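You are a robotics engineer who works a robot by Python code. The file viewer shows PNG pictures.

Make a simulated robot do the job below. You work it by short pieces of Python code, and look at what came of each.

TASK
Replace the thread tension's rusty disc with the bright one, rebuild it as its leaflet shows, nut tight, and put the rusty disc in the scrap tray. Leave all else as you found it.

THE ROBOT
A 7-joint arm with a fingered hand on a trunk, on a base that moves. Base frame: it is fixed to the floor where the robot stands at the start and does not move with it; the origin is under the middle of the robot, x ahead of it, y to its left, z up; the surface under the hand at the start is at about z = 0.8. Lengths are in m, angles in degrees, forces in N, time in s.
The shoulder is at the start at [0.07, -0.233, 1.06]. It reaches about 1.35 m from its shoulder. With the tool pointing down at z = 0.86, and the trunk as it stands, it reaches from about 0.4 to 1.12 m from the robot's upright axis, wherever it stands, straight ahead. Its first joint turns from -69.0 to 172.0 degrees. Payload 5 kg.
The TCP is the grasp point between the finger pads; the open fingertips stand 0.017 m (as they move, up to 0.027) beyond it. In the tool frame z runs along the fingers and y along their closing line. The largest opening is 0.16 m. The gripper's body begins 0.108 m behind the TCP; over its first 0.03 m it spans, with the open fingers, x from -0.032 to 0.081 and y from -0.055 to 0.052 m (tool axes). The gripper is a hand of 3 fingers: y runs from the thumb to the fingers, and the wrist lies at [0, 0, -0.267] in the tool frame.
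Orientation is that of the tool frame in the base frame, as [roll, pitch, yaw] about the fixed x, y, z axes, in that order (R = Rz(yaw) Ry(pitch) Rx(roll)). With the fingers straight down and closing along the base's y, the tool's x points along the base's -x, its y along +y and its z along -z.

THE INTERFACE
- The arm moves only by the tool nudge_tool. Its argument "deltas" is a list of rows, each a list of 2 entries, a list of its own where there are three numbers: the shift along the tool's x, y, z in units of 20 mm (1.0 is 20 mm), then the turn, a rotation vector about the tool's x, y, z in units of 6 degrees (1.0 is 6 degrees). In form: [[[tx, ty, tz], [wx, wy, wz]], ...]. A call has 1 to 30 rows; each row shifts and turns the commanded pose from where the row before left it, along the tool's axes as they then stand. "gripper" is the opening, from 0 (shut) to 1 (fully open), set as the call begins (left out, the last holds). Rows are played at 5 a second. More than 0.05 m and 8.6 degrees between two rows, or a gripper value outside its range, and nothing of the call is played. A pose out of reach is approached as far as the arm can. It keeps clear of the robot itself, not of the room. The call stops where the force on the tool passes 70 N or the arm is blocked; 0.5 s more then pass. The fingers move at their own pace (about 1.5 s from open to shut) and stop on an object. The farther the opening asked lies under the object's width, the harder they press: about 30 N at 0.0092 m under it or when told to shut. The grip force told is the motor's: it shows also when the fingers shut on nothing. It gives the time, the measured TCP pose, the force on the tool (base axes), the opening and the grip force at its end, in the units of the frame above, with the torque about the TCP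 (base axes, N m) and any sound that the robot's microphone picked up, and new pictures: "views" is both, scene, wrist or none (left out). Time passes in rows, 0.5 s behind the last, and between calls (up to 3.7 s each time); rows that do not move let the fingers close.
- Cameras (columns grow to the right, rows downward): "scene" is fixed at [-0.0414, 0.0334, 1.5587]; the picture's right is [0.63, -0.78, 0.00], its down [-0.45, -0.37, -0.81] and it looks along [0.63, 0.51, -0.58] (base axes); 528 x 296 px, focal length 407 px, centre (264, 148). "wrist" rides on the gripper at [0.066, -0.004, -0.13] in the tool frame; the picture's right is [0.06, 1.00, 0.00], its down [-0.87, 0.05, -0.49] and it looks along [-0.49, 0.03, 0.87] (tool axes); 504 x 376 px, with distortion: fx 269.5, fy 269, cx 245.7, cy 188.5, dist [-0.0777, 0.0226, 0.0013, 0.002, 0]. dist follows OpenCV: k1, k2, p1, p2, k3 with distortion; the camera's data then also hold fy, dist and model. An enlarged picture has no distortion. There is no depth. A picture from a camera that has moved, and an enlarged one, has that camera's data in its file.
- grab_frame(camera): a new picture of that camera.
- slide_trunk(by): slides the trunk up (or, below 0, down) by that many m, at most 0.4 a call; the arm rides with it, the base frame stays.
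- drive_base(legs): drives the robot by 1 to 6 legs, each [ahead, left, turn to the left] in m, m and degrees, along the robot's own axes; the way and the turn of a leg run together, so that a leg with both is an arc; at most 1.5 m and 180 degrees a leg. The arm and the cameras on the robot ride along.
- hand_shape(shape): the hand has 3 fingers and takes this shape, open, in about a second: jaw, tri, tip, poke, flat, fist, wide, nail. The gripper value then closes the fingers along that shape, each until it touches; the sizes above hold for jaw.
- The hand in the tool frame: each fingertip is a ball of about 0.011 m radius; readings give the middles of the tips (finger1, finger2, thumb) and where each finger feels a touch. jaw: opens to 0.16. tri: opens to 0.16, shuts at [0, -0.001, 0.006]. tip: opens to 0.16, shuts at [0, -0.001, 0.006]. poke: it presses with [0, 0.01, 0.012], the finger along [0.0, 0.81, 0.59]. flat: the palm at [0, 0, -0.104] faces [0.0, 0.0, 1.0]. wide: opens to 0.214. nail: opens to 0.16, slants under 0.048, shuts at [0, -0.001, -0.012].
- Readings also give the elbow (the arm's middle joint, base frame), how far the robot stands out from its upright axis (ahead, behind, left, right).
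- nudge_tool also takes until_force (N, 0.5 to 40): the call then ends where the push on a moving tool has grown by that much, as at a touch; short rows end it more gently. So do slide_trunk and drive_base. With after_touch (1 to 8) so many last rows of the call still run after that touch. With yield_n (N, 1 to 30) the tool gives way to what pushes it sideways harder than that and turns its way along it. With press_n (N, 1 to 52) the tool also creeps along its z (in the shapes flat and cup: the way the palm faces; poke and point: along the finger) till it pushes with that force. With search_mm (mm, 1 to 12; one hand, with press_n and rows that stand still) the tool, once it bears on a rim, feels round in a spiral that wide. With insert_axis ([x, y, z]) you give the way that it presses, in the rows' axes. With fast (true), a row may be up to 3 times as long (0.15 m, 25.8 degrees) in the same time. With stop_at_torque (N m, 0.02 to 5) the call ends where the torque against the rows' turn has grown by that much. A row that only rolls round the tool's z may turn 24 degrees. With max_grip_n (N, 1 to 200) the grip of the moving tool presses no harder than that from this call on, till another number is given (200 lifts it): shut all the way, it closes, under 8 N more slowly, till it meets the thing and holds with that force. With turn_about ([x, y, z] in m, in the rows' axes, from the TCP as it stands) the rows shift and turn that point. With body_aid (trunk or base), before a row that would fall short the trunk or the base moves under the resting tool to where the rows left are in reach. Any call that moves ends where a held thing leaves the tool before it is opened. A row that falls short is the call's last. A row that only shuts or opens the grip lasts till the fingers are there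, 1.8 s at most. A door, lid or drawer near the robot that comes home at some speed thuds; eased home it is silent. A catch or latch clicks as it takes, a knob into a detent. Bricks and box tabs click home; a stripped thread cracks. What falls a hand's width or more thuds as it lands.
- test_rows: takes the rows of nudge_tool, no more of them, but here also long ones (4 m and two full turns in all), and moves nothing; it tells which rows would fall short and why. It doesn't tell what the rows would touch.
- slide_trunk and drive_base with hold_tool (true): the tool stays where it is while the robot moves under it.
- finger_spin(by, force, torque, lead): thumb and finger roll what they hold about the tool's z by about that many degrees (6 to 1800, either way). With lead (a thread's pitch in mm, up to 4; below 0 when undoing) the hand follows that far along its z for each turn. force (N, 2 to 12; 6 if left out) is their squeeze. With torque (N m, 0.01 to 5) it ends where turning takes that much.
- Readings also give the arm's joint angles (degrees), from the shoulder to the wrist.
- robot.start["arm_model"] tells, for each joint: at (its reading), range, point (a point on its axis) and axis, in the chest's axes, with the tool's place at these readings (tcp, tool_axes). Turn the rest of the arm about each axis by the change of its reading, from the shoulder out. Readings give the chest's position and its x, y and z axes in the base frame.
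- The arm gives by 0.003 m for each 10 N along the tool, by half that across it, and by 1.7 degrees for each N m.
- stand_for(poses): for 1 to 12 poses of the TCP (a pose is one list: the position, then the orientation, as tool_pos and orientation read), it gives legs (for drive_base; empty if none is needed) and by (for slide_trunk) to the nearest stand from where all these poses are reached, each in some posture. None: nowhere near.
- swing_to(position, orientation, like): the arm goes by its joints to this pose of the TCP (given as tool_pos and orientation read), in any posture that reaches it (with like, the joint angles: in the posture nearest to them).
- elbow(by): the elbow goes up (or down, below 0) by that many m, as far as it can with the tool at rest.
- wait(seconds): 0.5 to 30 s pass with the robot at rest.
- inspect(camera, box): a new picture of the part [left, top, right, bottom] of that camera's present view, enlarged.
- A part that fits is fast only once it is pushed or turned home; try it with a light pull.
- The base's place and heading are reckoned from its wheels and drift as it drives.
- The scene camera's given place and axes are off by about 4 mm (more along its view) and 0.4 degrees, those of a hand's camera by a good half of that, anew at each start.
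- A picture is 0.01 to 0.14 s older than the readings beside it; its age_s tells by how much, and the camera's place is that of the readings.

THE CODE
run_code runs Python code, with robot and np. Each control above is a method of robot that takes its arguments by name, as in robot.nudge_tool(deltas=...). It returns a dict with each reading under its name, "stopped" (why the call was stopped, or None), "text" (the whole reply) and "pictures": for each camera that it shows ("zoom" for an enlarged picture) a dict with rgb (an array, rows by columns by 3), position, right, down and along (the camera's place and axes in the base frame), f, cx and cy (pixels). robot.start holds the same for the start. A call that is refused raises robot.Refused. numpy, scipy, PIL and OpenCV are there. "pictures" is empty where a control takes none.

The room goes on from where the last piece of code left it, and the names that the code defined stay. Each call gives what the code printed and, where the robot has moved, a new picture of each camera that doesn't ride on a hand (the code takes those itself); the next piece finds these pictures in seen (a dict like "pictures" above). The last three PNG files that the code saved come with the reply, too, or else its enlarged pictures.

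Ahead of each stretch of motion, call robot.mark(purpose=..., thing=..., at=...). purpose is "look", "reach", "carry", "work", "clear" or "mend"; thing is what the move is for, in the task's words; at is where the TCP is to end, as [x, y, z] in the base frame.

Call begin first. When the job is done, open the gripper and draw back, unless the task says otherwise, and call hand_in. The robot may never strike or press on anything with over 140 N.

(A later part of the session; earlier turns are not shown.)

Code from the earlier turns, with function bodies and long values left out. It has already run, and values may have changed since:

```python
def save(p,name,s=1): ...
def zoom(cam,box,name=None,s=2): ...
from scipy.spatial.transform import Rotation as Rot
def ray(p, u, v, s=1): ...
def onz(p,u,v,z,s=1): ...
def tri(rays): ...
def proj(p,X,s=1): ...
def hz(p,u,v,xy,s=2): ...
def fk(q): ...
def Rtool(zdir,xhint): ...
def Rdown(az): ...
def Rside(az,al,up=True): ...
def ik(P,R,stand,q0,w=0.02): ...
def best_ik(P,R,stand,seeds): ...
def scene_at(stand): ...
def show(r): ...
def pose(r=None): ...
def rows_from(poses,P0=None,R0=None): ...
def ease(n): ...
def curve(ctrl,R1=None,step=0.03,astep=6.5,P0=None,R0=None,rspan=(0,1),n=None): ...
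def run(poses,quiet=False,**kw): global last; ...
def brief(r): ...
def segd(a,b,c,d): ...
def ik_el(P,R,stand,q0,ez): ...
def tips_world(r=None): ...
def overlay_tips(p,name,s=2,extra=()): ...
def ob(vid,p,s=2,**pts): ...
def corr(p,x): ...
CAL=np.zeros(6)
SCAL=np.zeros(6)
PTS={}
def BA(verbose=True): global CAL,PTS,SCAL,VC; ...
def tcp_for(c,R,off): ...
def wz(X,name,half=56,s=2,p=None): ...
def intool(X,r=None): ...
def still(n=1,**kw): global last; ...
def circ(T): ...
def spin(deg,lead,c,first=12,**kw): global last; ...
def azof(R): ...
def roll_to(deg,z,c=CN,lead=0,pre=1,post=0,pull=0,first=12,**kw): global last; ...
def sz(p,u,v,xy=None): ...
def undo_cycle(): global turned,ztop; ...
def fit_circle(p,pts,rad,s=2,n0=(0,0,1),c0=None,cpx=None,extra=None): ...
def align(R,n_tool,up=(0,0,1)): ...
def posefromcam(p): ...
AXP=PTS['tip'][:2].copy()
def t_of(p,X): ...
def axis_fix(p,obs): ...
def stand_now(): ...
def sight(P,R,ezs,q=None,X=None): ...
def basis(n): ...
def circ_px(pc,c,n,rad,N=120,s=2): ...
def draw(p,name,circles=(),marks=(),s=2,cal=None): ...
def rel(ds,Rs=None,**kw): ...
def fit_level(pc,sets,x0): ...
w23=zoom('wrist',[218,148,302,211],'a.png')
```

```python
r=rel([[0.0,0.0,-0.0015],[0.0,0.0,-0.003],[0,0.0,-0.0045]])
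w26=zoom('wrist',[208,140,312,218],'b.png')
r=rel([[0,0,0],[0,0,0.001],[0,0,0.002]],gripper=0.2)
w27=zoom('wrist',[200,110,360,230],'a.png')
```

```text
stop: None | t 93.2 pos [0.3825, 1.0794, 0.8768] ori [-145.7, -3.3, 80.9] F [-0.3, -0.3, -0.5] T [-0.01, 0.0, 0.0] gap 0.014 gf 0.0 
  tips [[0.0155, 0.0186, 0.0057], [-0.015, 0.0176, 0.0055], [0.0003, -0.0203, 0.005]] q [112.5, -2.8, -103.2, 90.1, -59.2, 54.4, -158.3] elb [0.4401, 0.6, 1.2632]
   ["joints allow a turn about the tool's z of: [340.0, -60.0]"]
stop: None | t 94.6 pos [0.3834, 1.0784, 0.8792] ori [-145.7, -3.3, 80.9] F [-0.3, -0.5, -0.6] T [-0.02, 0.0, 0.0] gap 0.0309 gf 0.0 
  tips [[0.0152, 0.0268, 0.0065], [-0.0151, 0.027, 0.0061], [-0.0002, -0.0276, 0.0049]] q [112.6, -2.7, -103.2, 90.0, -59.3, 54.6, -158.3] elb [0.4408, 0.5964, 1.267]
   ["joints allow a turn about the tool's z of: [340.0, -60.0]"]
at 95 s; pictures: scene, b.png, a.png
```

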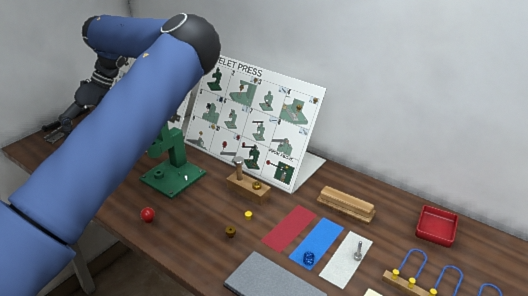

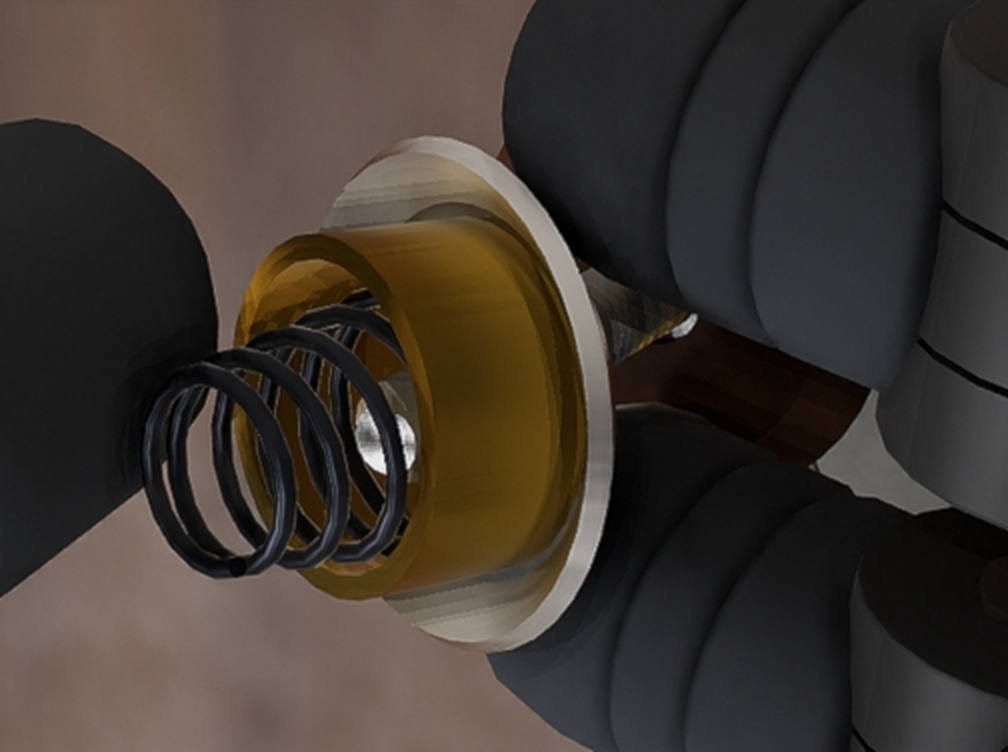

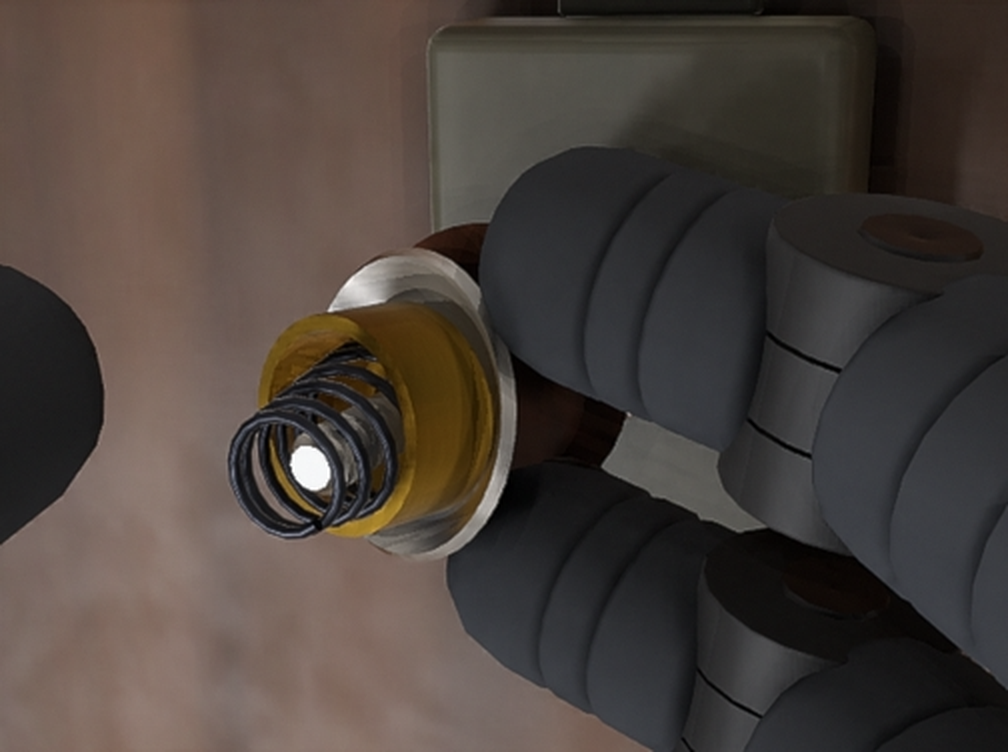

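```python
P,R=pose(); RD=Rdown(82)
Pg=tcp_for([*AXP,0.862],RD,[0,0.003,0.0])
robot.mark(purpose='mend',thing='upper disc with cup and spring',at=list(map(float,Pg)))
pp=[(P,R),(P,R)]+curve([P+[0.002,0,0.002],Pg],RD,n=6)
r=run(pp,gripper=0.4)
r=robot.hand_shape(shape='nail'); last=r; brief(r)
robot.mark(purpose='look',thing='thread tension',at=list(map(float,Pg)))
r=robot.slide_trunk(by=0.18,hold_tool=True); last=r; brief(r)
w28=wz([*AXP,.857],'b.png',75); s28=zoom('scene',[40,105,128,175],'a.png')
```

```text
stop: None | t 97.4 pos [0.3819, 1.0765, 0.8624] ori [-179.9, 0.2, 81.8] F [0.7, 0.2, -1.0] T [-0.05, 0.02, 0.01] gap 0.0636 gf 0.1 
  tips [[0.0151, 0.0427, 0.0058], [-0.0152, 0.0432, 0.0061], [-0.0001, -0.044, 0.005]] q [124.6, -9.3, -104.0, 102.2, -62.9, 29.1, -147.7] elb [0.3748, 0.6631, 1.3668]
   ["joints allow a turn about the tool's z of: [320.0, -30.0]"]
stop: None | t 98.3 pos [0.3816, 1.0767, 0.8625] ori [-179.9, 0.1, 82.0] F [-0.4, -0.1, 0.0] T [0.03, 0.01, -0.02] gap 0.1587 gf 0.0 
  tips [[0.016, 0.0888, 0.007], [-0.0147, 0.088, 0.0072], [-0.0002, -0.0901, 0.006]] q [124.6, -9.3, -104.0, 102.2, -62.9, 29.1, -147.7] elb [0.3765, 0.6604, 1.3653]
stop: None | t 101.5 pos [0.3825, 1.0767, 0.8609] ori [-179.8, 0.1, 82.0] F [0.2, -0.4, 0.7] T [0.02, 0.0, 0.03] gap 0.1595 gf 0.1 
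  tips [[0.0147, 0.0903, 0.0058], [-0.0149, 0.0903, 0.0055], [0.0005, -0.0927, 0.0039]] q [112.6, -13.6, -113.5, 102.1, -57.5, 15.6, -146.4] elb [0.4203, 0.702, 1.4305]
at 101 s; pictures: scene, b.png, a.png
```

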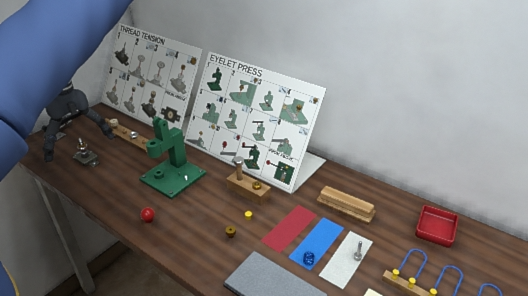

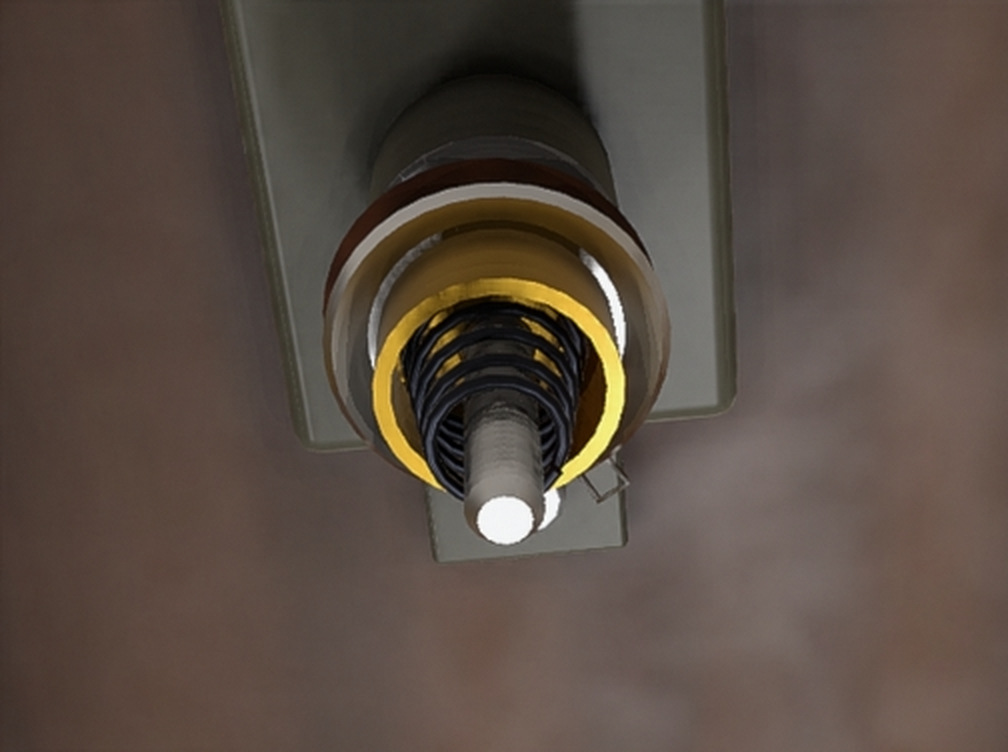

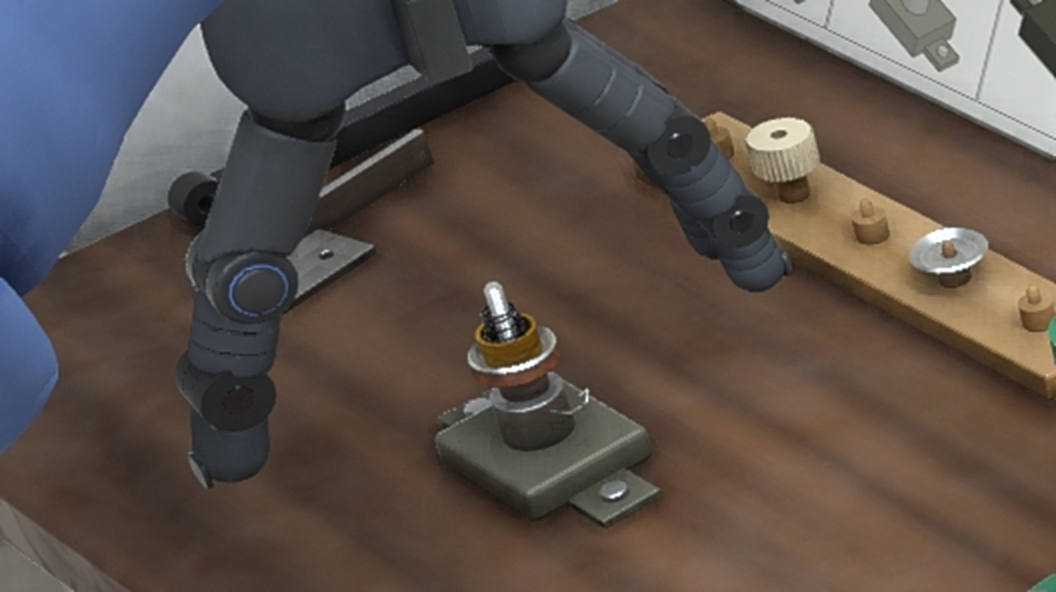

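```python
robot.mark(purpose='reach',thing='upper disc with cup and spring',at=list(map(float,pose()[0])))
r=still(2,gripper=0.175,max_grip_n=3)
w29=wz([*AXP,.857],'b.png',85); s29=zoom('scene',[58,128,108,166],'a.png')
```

```text
stop: None | t 104.2 pos [0.3825, 1.0767, 0.8613] ori [-179.8, 0.1, 82.0] F [0.2, -0.7, -0.2] T [-0.01, 0.0, 0.02] gap 0.0294 gf 0.1 
  tips [[0.0145, 0.0253, -0.0124], [-0.0152, 0.0254, -0.0119], [0.0, -0.0269, -0.0131]] q [112.6, -13.6, -113.5, 102.1, -57.5, 15.7, -146.3] elb [0.4217, 0.7003, 1.4291]
   ['mean force: [0.23, -0.16, 0.11]', "joints allow a turn about the tool's z of: [320.0, -30.0]"]
at 104 s; pictures: scene, b.png, a.png
```

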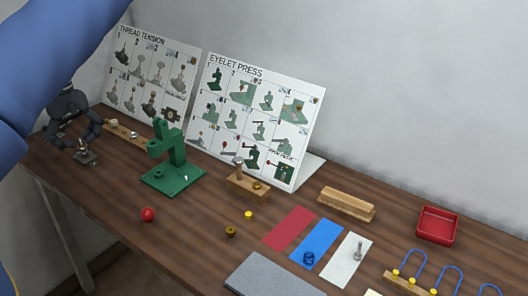

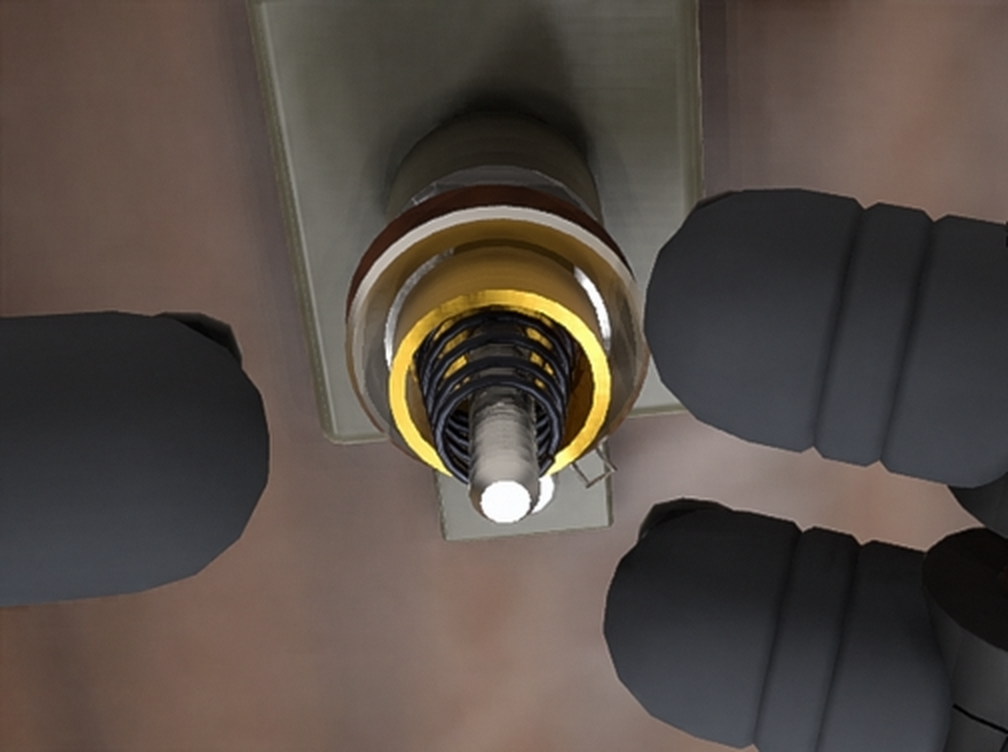

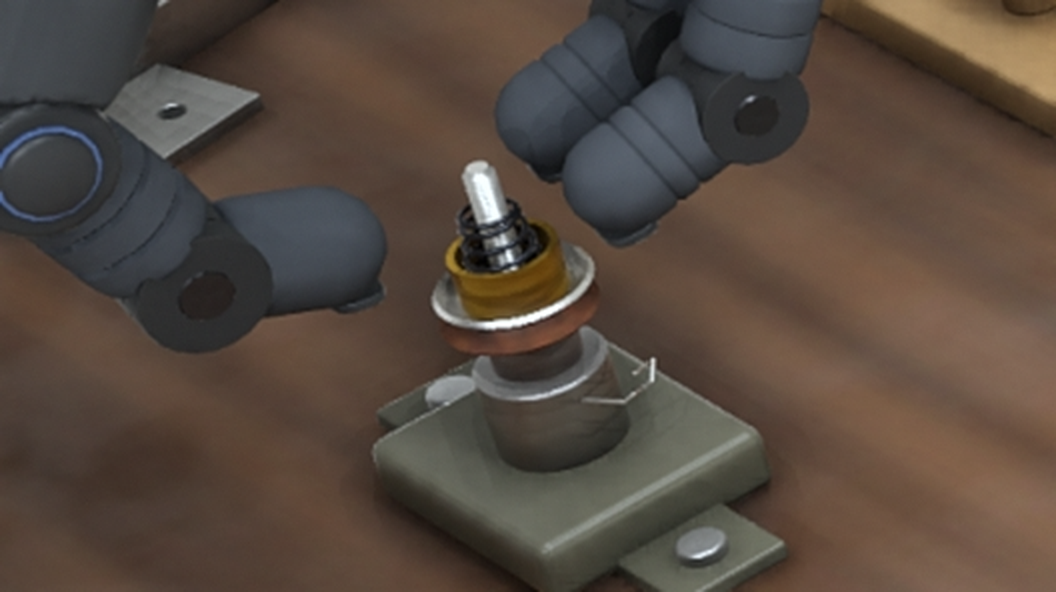

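```python
s30=zoom('scene',[64,130,96,152],'a.png'); w30a=zoom('wrist',[160,140,244,203],'b.png'); w30b=zoom('wrist',[255,118,359,218],'c.png')
```

```text
at 104 s; pictures: a.png, b.png, c.png
```

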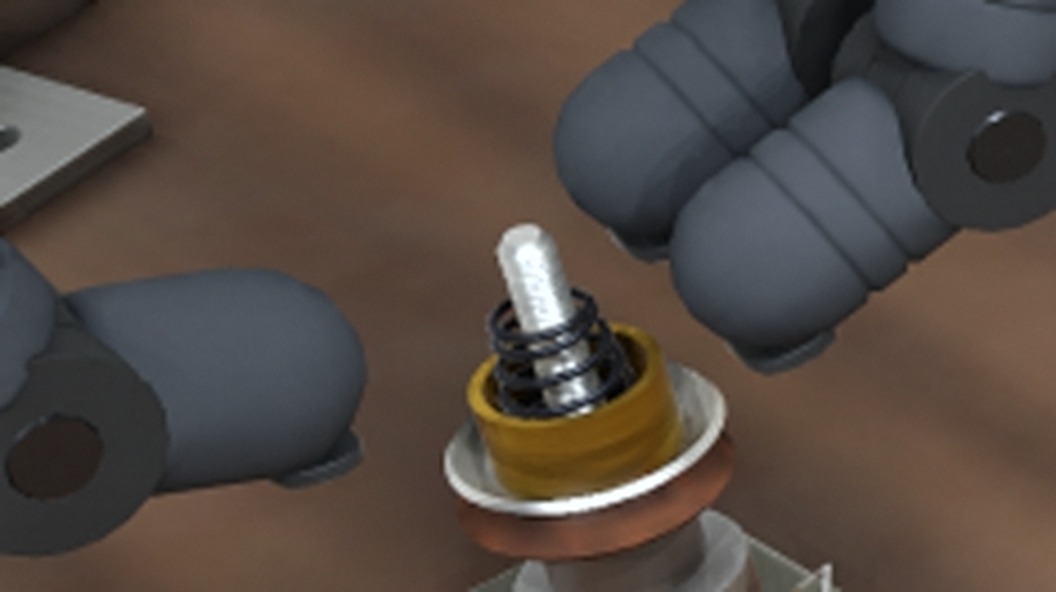

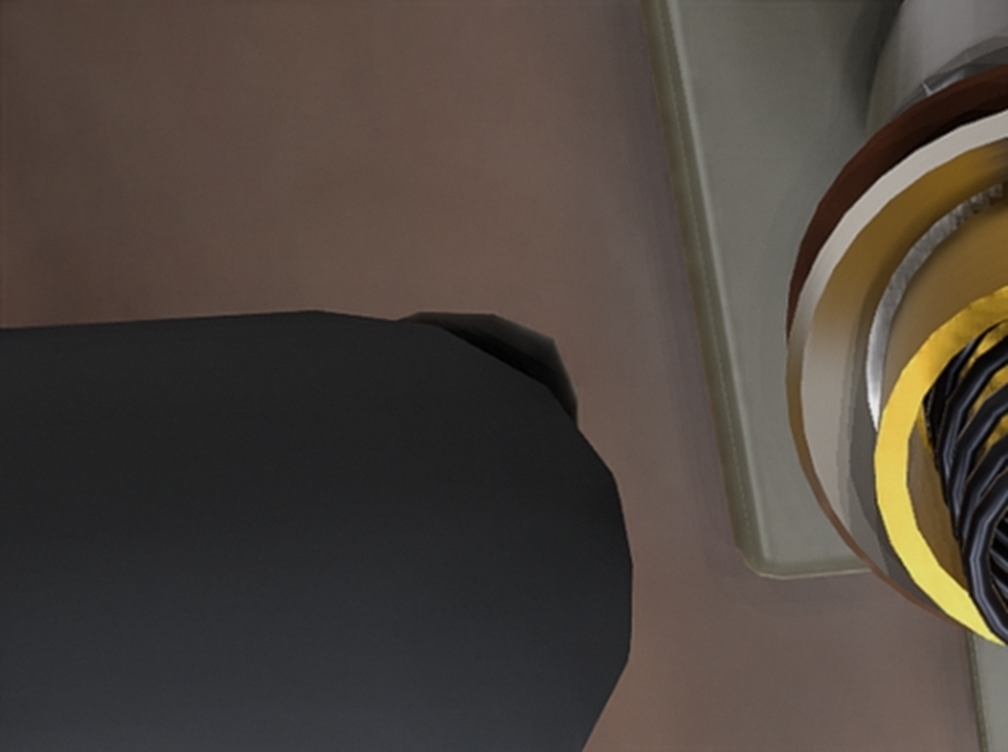

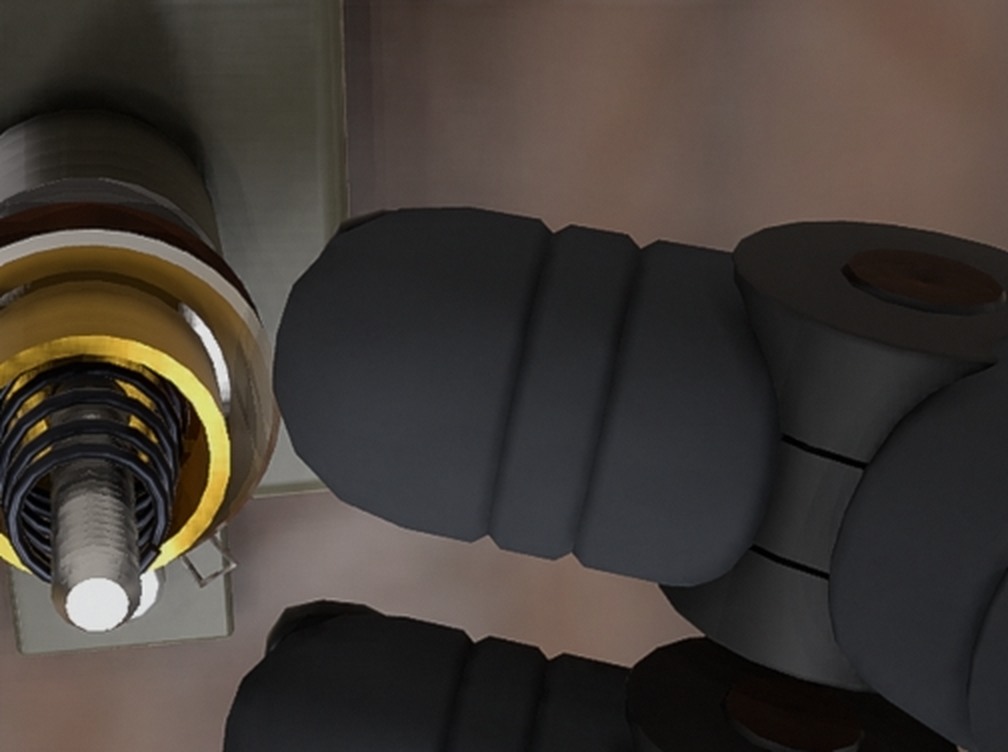

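```python
w29c=corr(w29,CAL); o,d=ray(w29c,505,500,2); X=o+d*(0.8797-o[2])/d[2]; print('tip in tool',t_of(w29,X))
c,n,e=fit_circle(w29c,[(499,291),(389,390),(610,388),(420,320),(578,320),(420,455),(580,452)],0.01016); print(t_of(w29,c),c)
r=rel([np.array([0,0.0003,-0.0135])*s for s in ease(3)])
r=still(3,gripper=0.0,max_grip_n=3)
w31=wz([*AXP,.857],'b.png',75); s31=zoom('scene',[62,136,102,162],'a.png')
```

```text
tip in tool [ 0.0005  0.004  -0.0205]
[-0.0003  0.004  -0.    ] [0.3856 1.0769 0.8593]
stop: None | t 105.3 pos [0.3813, 1.0776, 0.8483] ori [-179.8, 0.1, 82.0] F [-0.6, 0.0, -0.5] T [0.01, -0.03, 0.03] gap 0.029 gf 0.0 
  tips [[0.0145, 0.0253, -0.0124], [-0.0152, 0.0254, -0.0119], [0.0, -0.0269, -0.0131]] q [111.7, -14.0, -114.2, 101.8, -57.1, 14.9, -146.4] elb [0.4235, 0.7064, 1.4241]
   ["joints allow a turn about the tool's z of: [320.0, -30.0]"]
stop: None | t 107.0 pos [0.3824, 1.0794, 0.8486] ori [-179.9, 0.1, 82.0] F [3.0, 0.1, 1.6] T [0.01, 0.0, 0.01] gap 0.014 gf 2.8 
  tips [[0.0154, 0.0166, -0.0113], [-0.0148, 0.019, -0.0107], [-0.0004, -0.0201, -0.0127]] q [111.7, -14.0, -114.2, 101.7, -57.1, 14.9, -146.5] elb [0.4235, 0.7064, 1.4241]
   ['mean force: [1.88, -0.5, 0.21]', 'touch: [[0.0096, 0.0108, -0.0029], [-0.0105, 0.012, -0.0034], [-0.0025, -0.0121, -0.0019]]', "joints allow a turn about the tool's z of: [320.0, -30.0]"]
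at 107 s; pictures: scene, b.png, a.png
```

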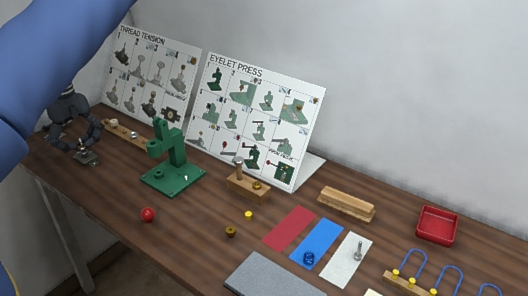

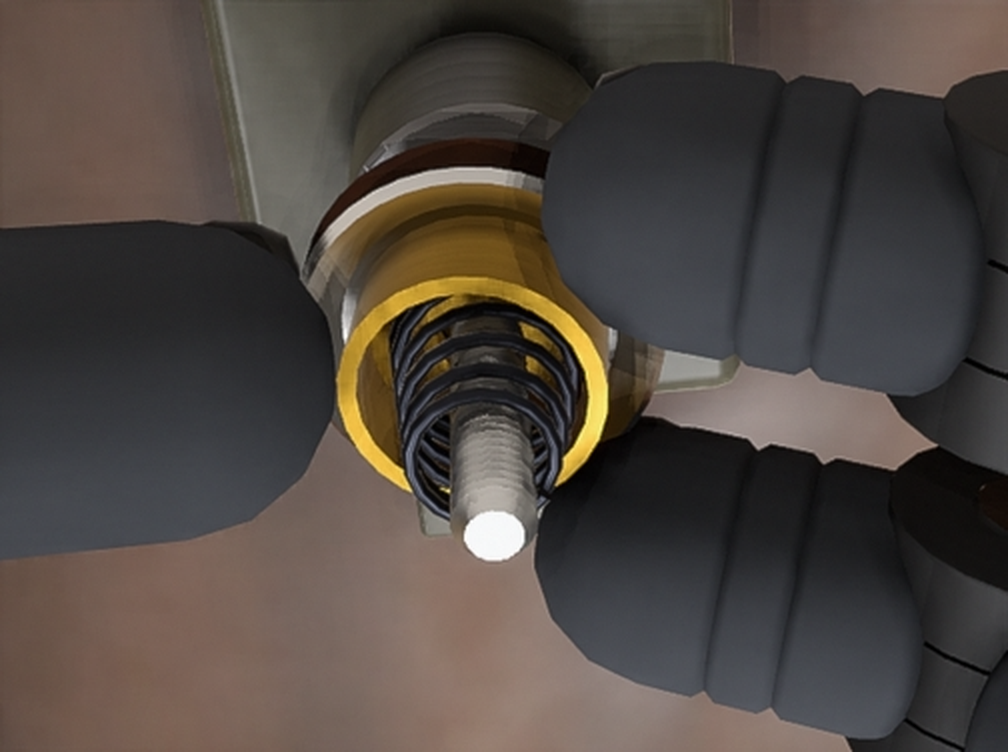

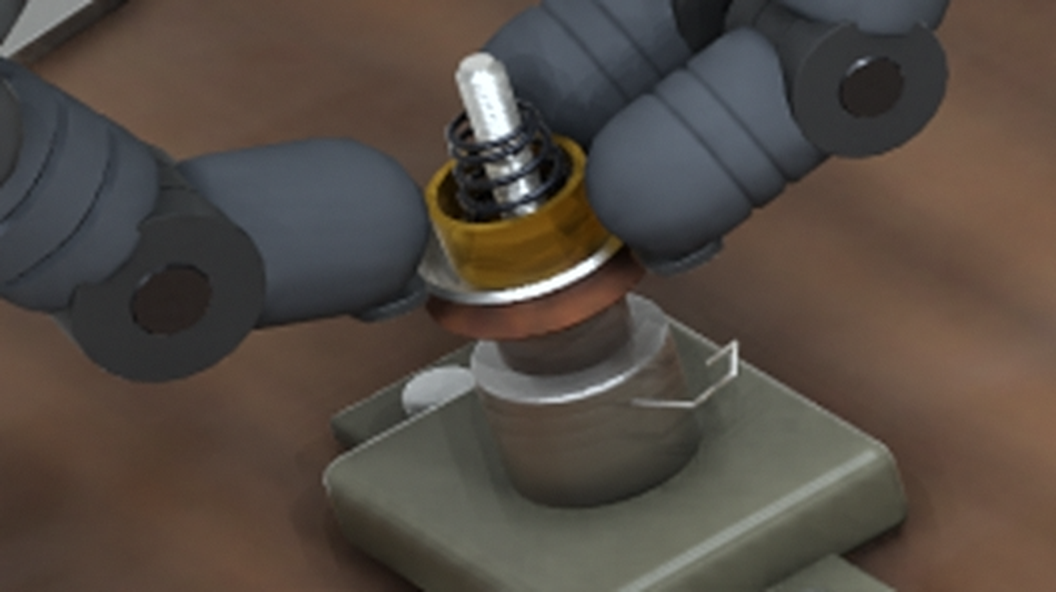

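```python
P,R=pose(); R1=R@Rot.from_euler('x',-4,degrees=True).as_matrix()
r=run([(P,R),(P,R),(P+[0.0005,0,-0.0014],R1)],gripper=0.15)
r=still(3,gripper=0.0,max_grip_n=3)
w32=wz([*AXP,.857],'b.png',75); s32=zoom('scene',[62,136,102,162],'a.png')
```

```text
stop: None | t 108.9 pos [0.384, 1.078, 0.8461] ori [176.0, -0.4, 81.8] F [-0.1, -0.1, -0.1] T [-0.01, 0.05, 0.03] gap 0.024 gf 0.0 
  tips [[0.0149, 0.0232, -0.0111], [-0.0146, 0.0227, -0.0104], [-0.0001, -0.0243, -0.0126]] q [112.7, -15.2, -114.5, 103.2, -57.8, 11.2, -144.3] elb [0.4172, 0.7137, 1.4278]
   ["joints allow a turn about the tool's z of: [320.0, -30.0]"]
stop: None | t 110.1 pos [0.3835, 1.077, 0.8476] ori [176.0, -0.3, 81.8] F [2.6, -0.2, -0.2] T [0.02, 0.0, 0.01] gap 0.0133 gf 3.4 
  tips [[0.015, 0.0165, -0.0116], [-0.015, 0.0181, -0.011], [-0.0005, -0.0203, -0.0148]] q [112.7, -15.2, -114.5, 103.2, -57.8, 11.2, -144.3] elb [0.4187, 0.7156, 1.4301]
   ['mean force: [0.86, -0.03, 0.05]', 'touch: [[0.0083, 0.0101, -0.0032], [-0.0085, 0.0109, -0.0013], [-0.0018, -0.012, -0.004]]', "joints allow a turn about the tool's z of: [320.0, -30.0]"]
at 110 s; pictures: scene, b.png, a.png
```

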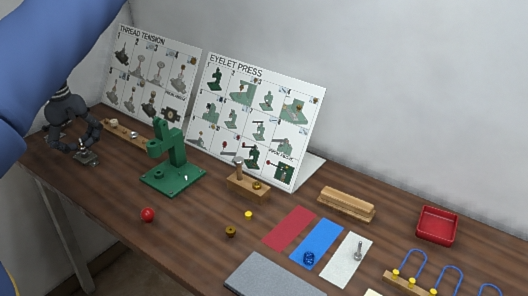

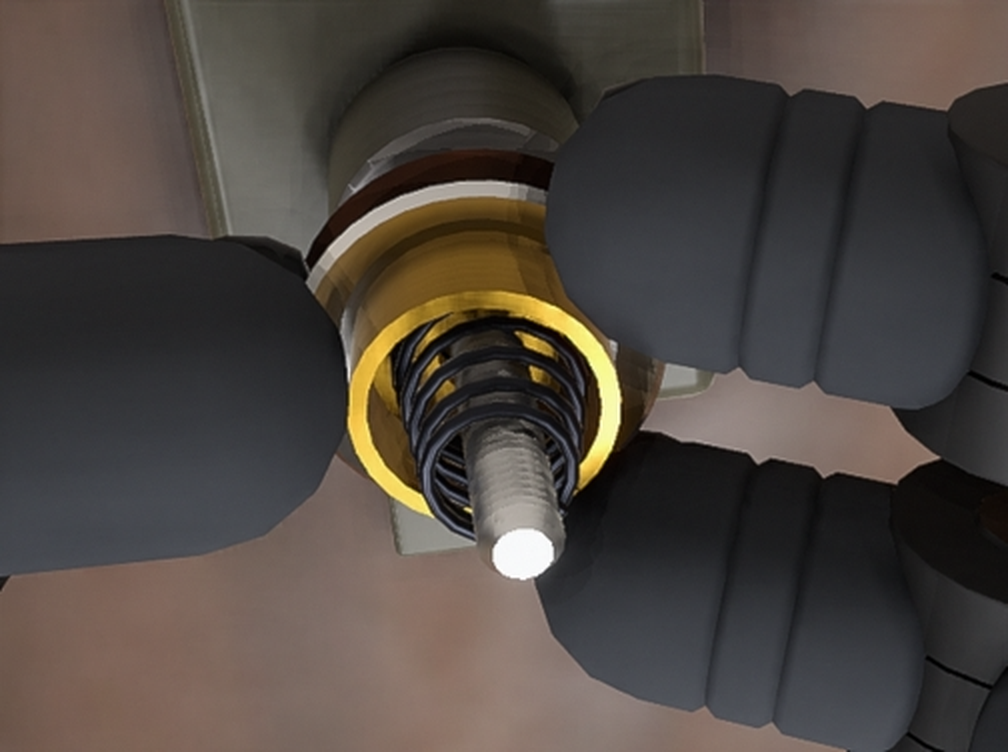

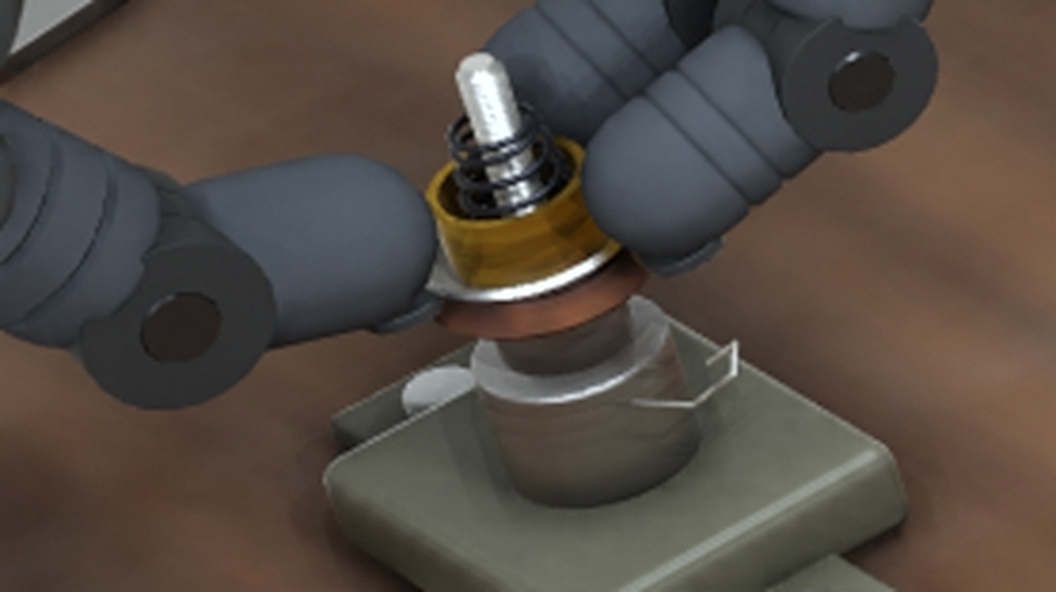

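```python
robot.mark(purpose='carry',thing='upper disc with cup and spring',at=[0.541,1.0915,0.823])
r=rel([np.array([0.0002,0,0.012])*s for s in ease(5)],until_force=3)
w33=wz([*AXP,.867],'b.png',75); s33=zoom('scene',[62,132,102,158],'a.png')
```

```text
stop: None | t 111.5 pos [0.3846, 1.0781, 0.8591] ori [176.2, -0.3, 81.9] F [2.7, -0.8, -1.9] T [0.01, 0.02, 0.02] gap 0.0133 gf 2.7 
  tips [[0.015, 0.0165, -0.0116], [-0.015, 0.0181, -0.011], [-0.0005, -0.0203, -0.0148]] q [113.5, -14.8, -113.8, 103.5, -58.1, 11.9, -144.3] elb [0.4139, 0.714, 1.4361]
   ['touch: [[0.0088, 0.0097, -0.0033], [-0.01, 0.0106, -0.0028], [-0.0021, -0.0106, -0.0015]]', "joints allow a turn about the tool's z of: [320.0, -30.0]"]
at 112 s; pictures: scene, b.png, a.png
```

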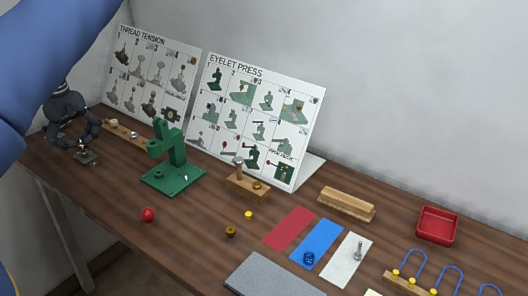

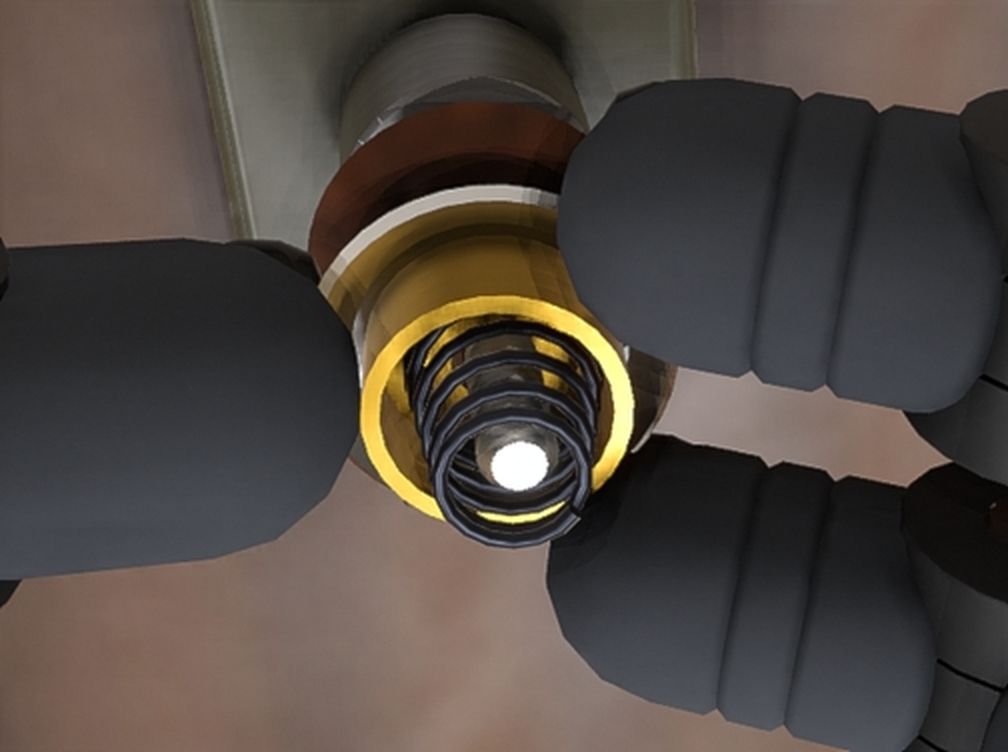

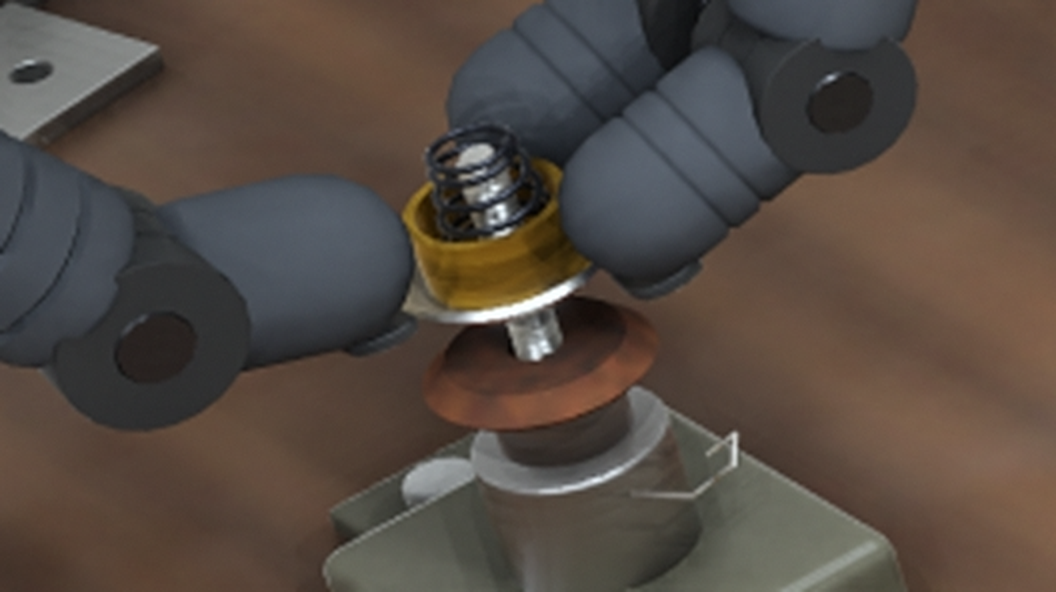

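```python
r=rel([[0.0006,0,0.001]]+[np.array([0.0006,0,0.001])+np.array([0,0,0.029])*s for s in ease(6)],until_force=3.5,views='wrist')
W34=r['pictures']['wrist']; w34=wz(pose()[0]+[0.003,0,0.008],'b.png',75,p=W34); s34=zoom('scene',[60,124,100,150],'a.png')
```

```text
stop: None | t 113.4 pos [0.3825, 1.0783, 0.8891] ori [175.9, -0.3, 81.8] F [0.2, 0.5, -0.4] T [0.0, -0.02, -0.01] gap 0.0133 gf 3.4 
  tips [[0.0148, 0.0157, -0.0119], [-0.0149, 0.0171, -0.0106], [0.0003, -0.0203, -0.0127]] q [115.5, -14.0, -111.9, 104.0, -59.2, 13.9, -144.2] elb [0.4084, 0.7088, 1.4555]
   ['touch: [[0.0088, 0.0089, -0.0031], [-0.0097, 0.0108, -0.0025], [-0.0022, -0.0119, -0.0031]]', "joints allow a turn about the tool's z of: [320.0, -30.0]"]
at 113 s; pictures: scene, b.png, a.png
```

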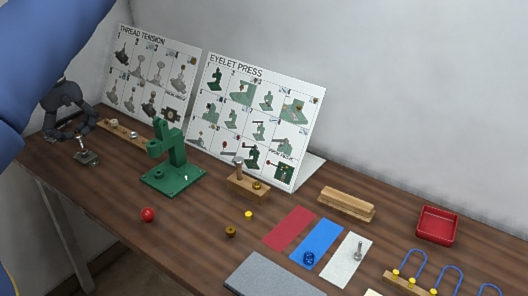

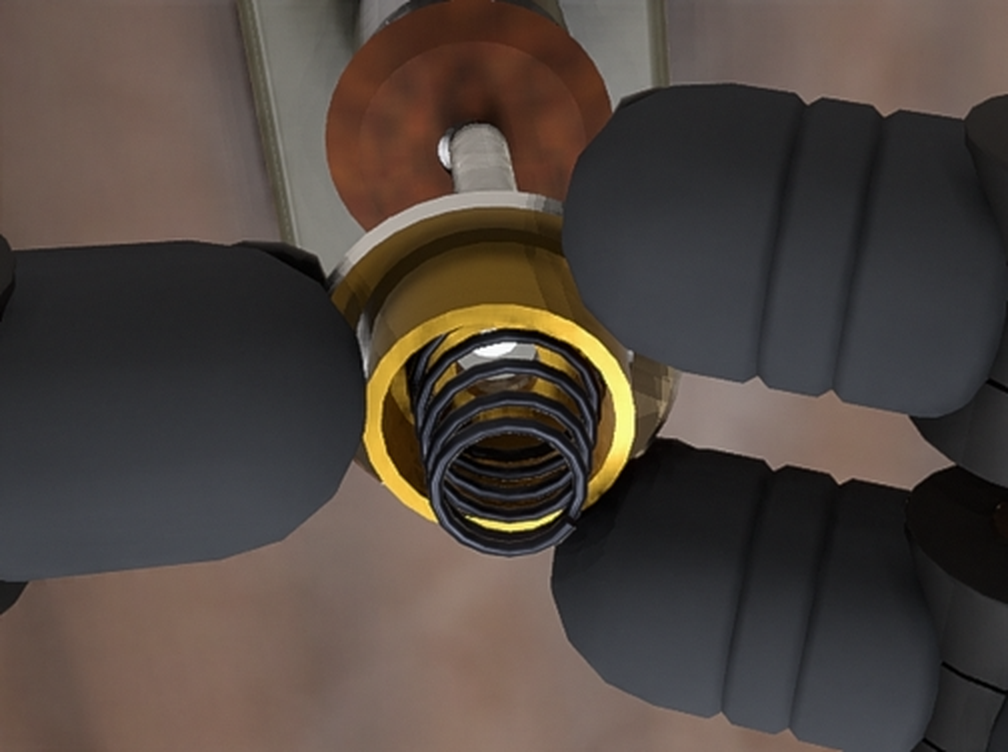

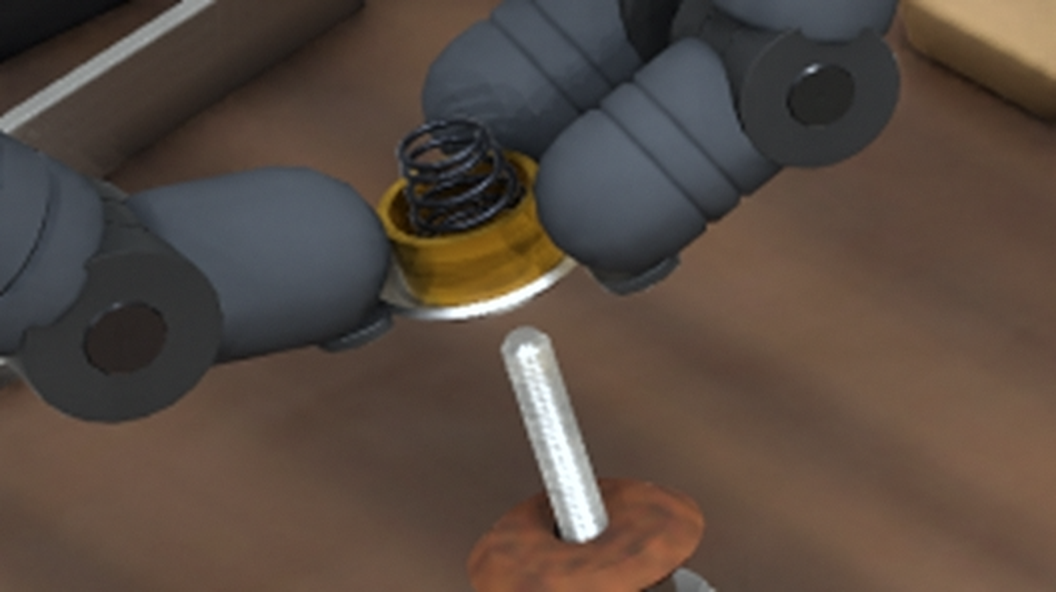

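```python
w34c=corr(w34,CAL); P,R=pose()
cc,nc,e=fit_circle(w34c,[(500,305),(430,322),(382,365),(365,420),(383,478),(425,516),(570,322),(618,362),(636,420),(620,478),(590,510)],0.01016,c0=P+[0,0,.012]); print('cup',cc,nc,e,t_of(w34,cc))
X,e=tri([ray(w34c,500,421,2),ray(corr(s34,SCAL),463,193,2)]); print('tri',X,e,t_of(w34,X))
print('tip by scene',hz(corr(s34,SCAL),524,338,AXP), 'rusty',onz(w34c,478,150,0.8482,2))
nS=posefromcam(w34)[1].T@nc; hS=t_of(w34,cc-nc*0.0122); print(nS,hS)
Rp=align(Rdown(78),nS); Ph=PTS['p3']+[0,0,0.005]-Rp@hS
pp=curve([P+[0.03,0.0,0.008],Ph+[0,0,0.06],Ph],Rp,step=0.018)
t=robot.test_rows(deltas=rows_from(pp)); print(t['text'],Ph)
```

```text
cup [0.3847 1.0768 0.9017] [-0.0906 -0.0001  0.9959] 0.32668767029559315 [-0.002   0.002  -0.0136]
tri [0.3847 1.0776 0.9023] [5.815372754987728e-06, 5.815372754946854e-06] [-0.0013  0.0019 -0.0142]
tip by scene [0.3861 1.077  0.8788] rusty [0.3865 1.0769 0.8482]
[-0.0082 -0.021  -0.9997] [-0.0019  0.0023 -0.0014]
every row is in reach
fingertips at the last pose, as now bent (base frame): [[0.558, 1.105, 0.844], [0.553, 1.076, 0.843], [0.52, 1.098, 0.846]] [0.5391 1.0939 0.8332]
at 113 s; pictures: scene
```

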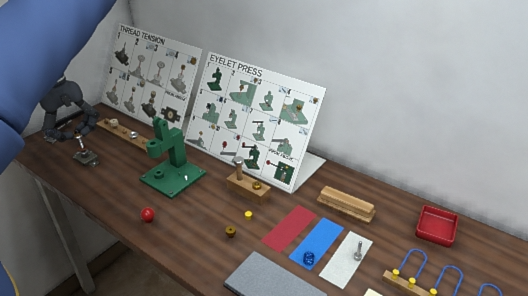

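```python
r=run(pp,views='wrist'); W35=r['pictures']['wrist']; save(W35,'c.png',2)
w35=wz(pose()[0]+[0.003,0,0.003],'b.png',75,p=W35); s35=zoom('scene',[100,114,144,142],'a.png')
```

```text
stop: None | t 116.1 pos [0.5418, 1.0933, 0.8314] ori [-179.2, 0.8, 78.3] F [-0.2, 0.4, -0.5] T [0.04, 0.05, -0.03] gap 0.0132 gf 2.8 
  tips [[0.0151, 0.0146, -0.0125], [-0.0149, 0.0171, -0.0106], [0.0003, -0.0203, -0.0127]] q [108.5, -16.1, -121.3, 80.3, -56.9, 24.3, -160.2] elb [0.4284, 0.7238, 1.3912]
   ['touch: [[0.0092, 0.0092, -0.0028], [-0.0107, 0.0111, -0.0033], [-0.0018, -0.0122, -0.0036]]', "joints allow a turn about the tool's z of: [340.0, -20.0]"]
at 116 s; pictures: scene, c.png, b.png, a.png
```

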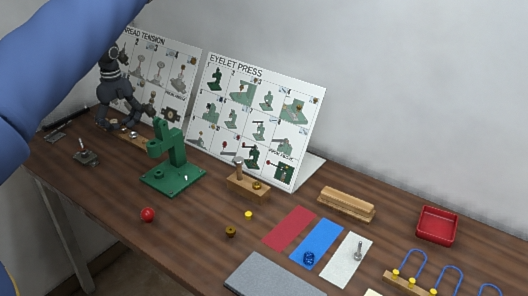

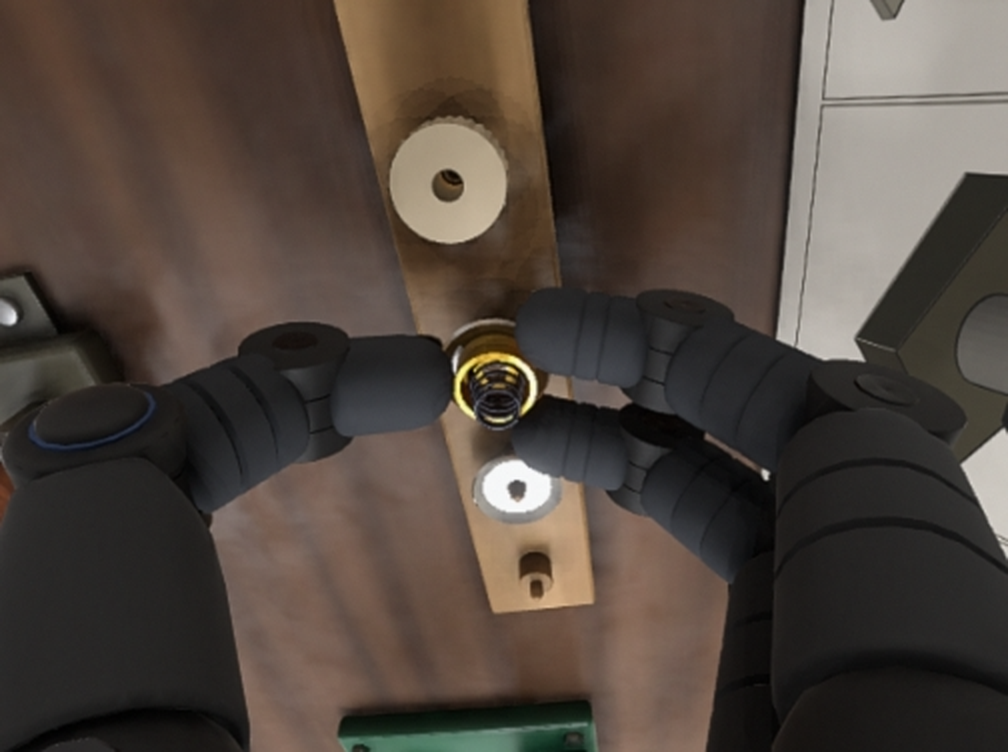

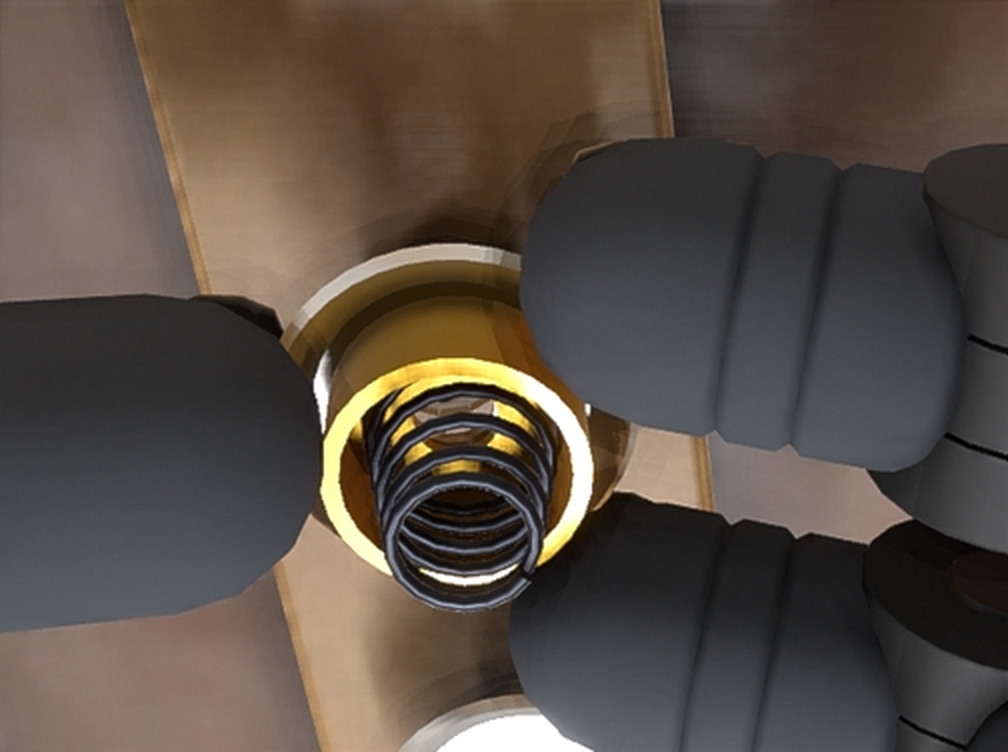

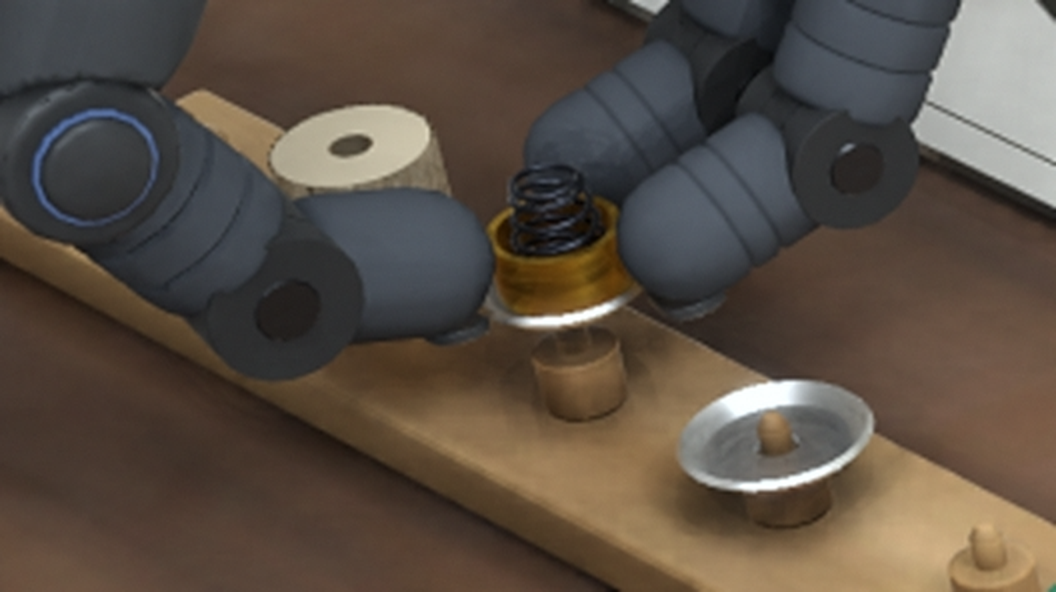

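```python
w35b=zoom('wrist',[222,222,310,310],'a.png')
w35c=corr(w35,CAL); P,R=pose()
cc,nc,e=fit_circle(w35c,[(457,358),(388,375),(340,418),(322,475),(340,533),(382,570),(527,375),(576,416),(594,475),(578,532),(545,565)],0.01016,c0=P+[0,0,.012]); print('cup',cc,nc,e,t_of(w35,cc))
s35c=corr(s35,SCAL); print('scene: cup ray at peg xy',hz(s35c,556,228,PTS['s3']),'ped',hz(s35c,577,347,PTS['s3']),PTS['s3'])
print('board edge px',proj(w35c,PTS['p3'],2),proj(w35c,PTS['rim4'],2))
```

```text
cup [0.5409 1.0903 0.8438] [0.0034 0.0047 1.    ] 0.38298436069451613 [-0.0018  0.0019 -0.0139]
scene: cup ray at peg xy [0.5421 1.0909 0.8442] ped [0.5412 1.0914 0.8222] [0.541  1.0915 0.8224]
board edge px [458.5896 374.1164] [544.0137 804.8707]
at 116 s; pictures: a.png
```

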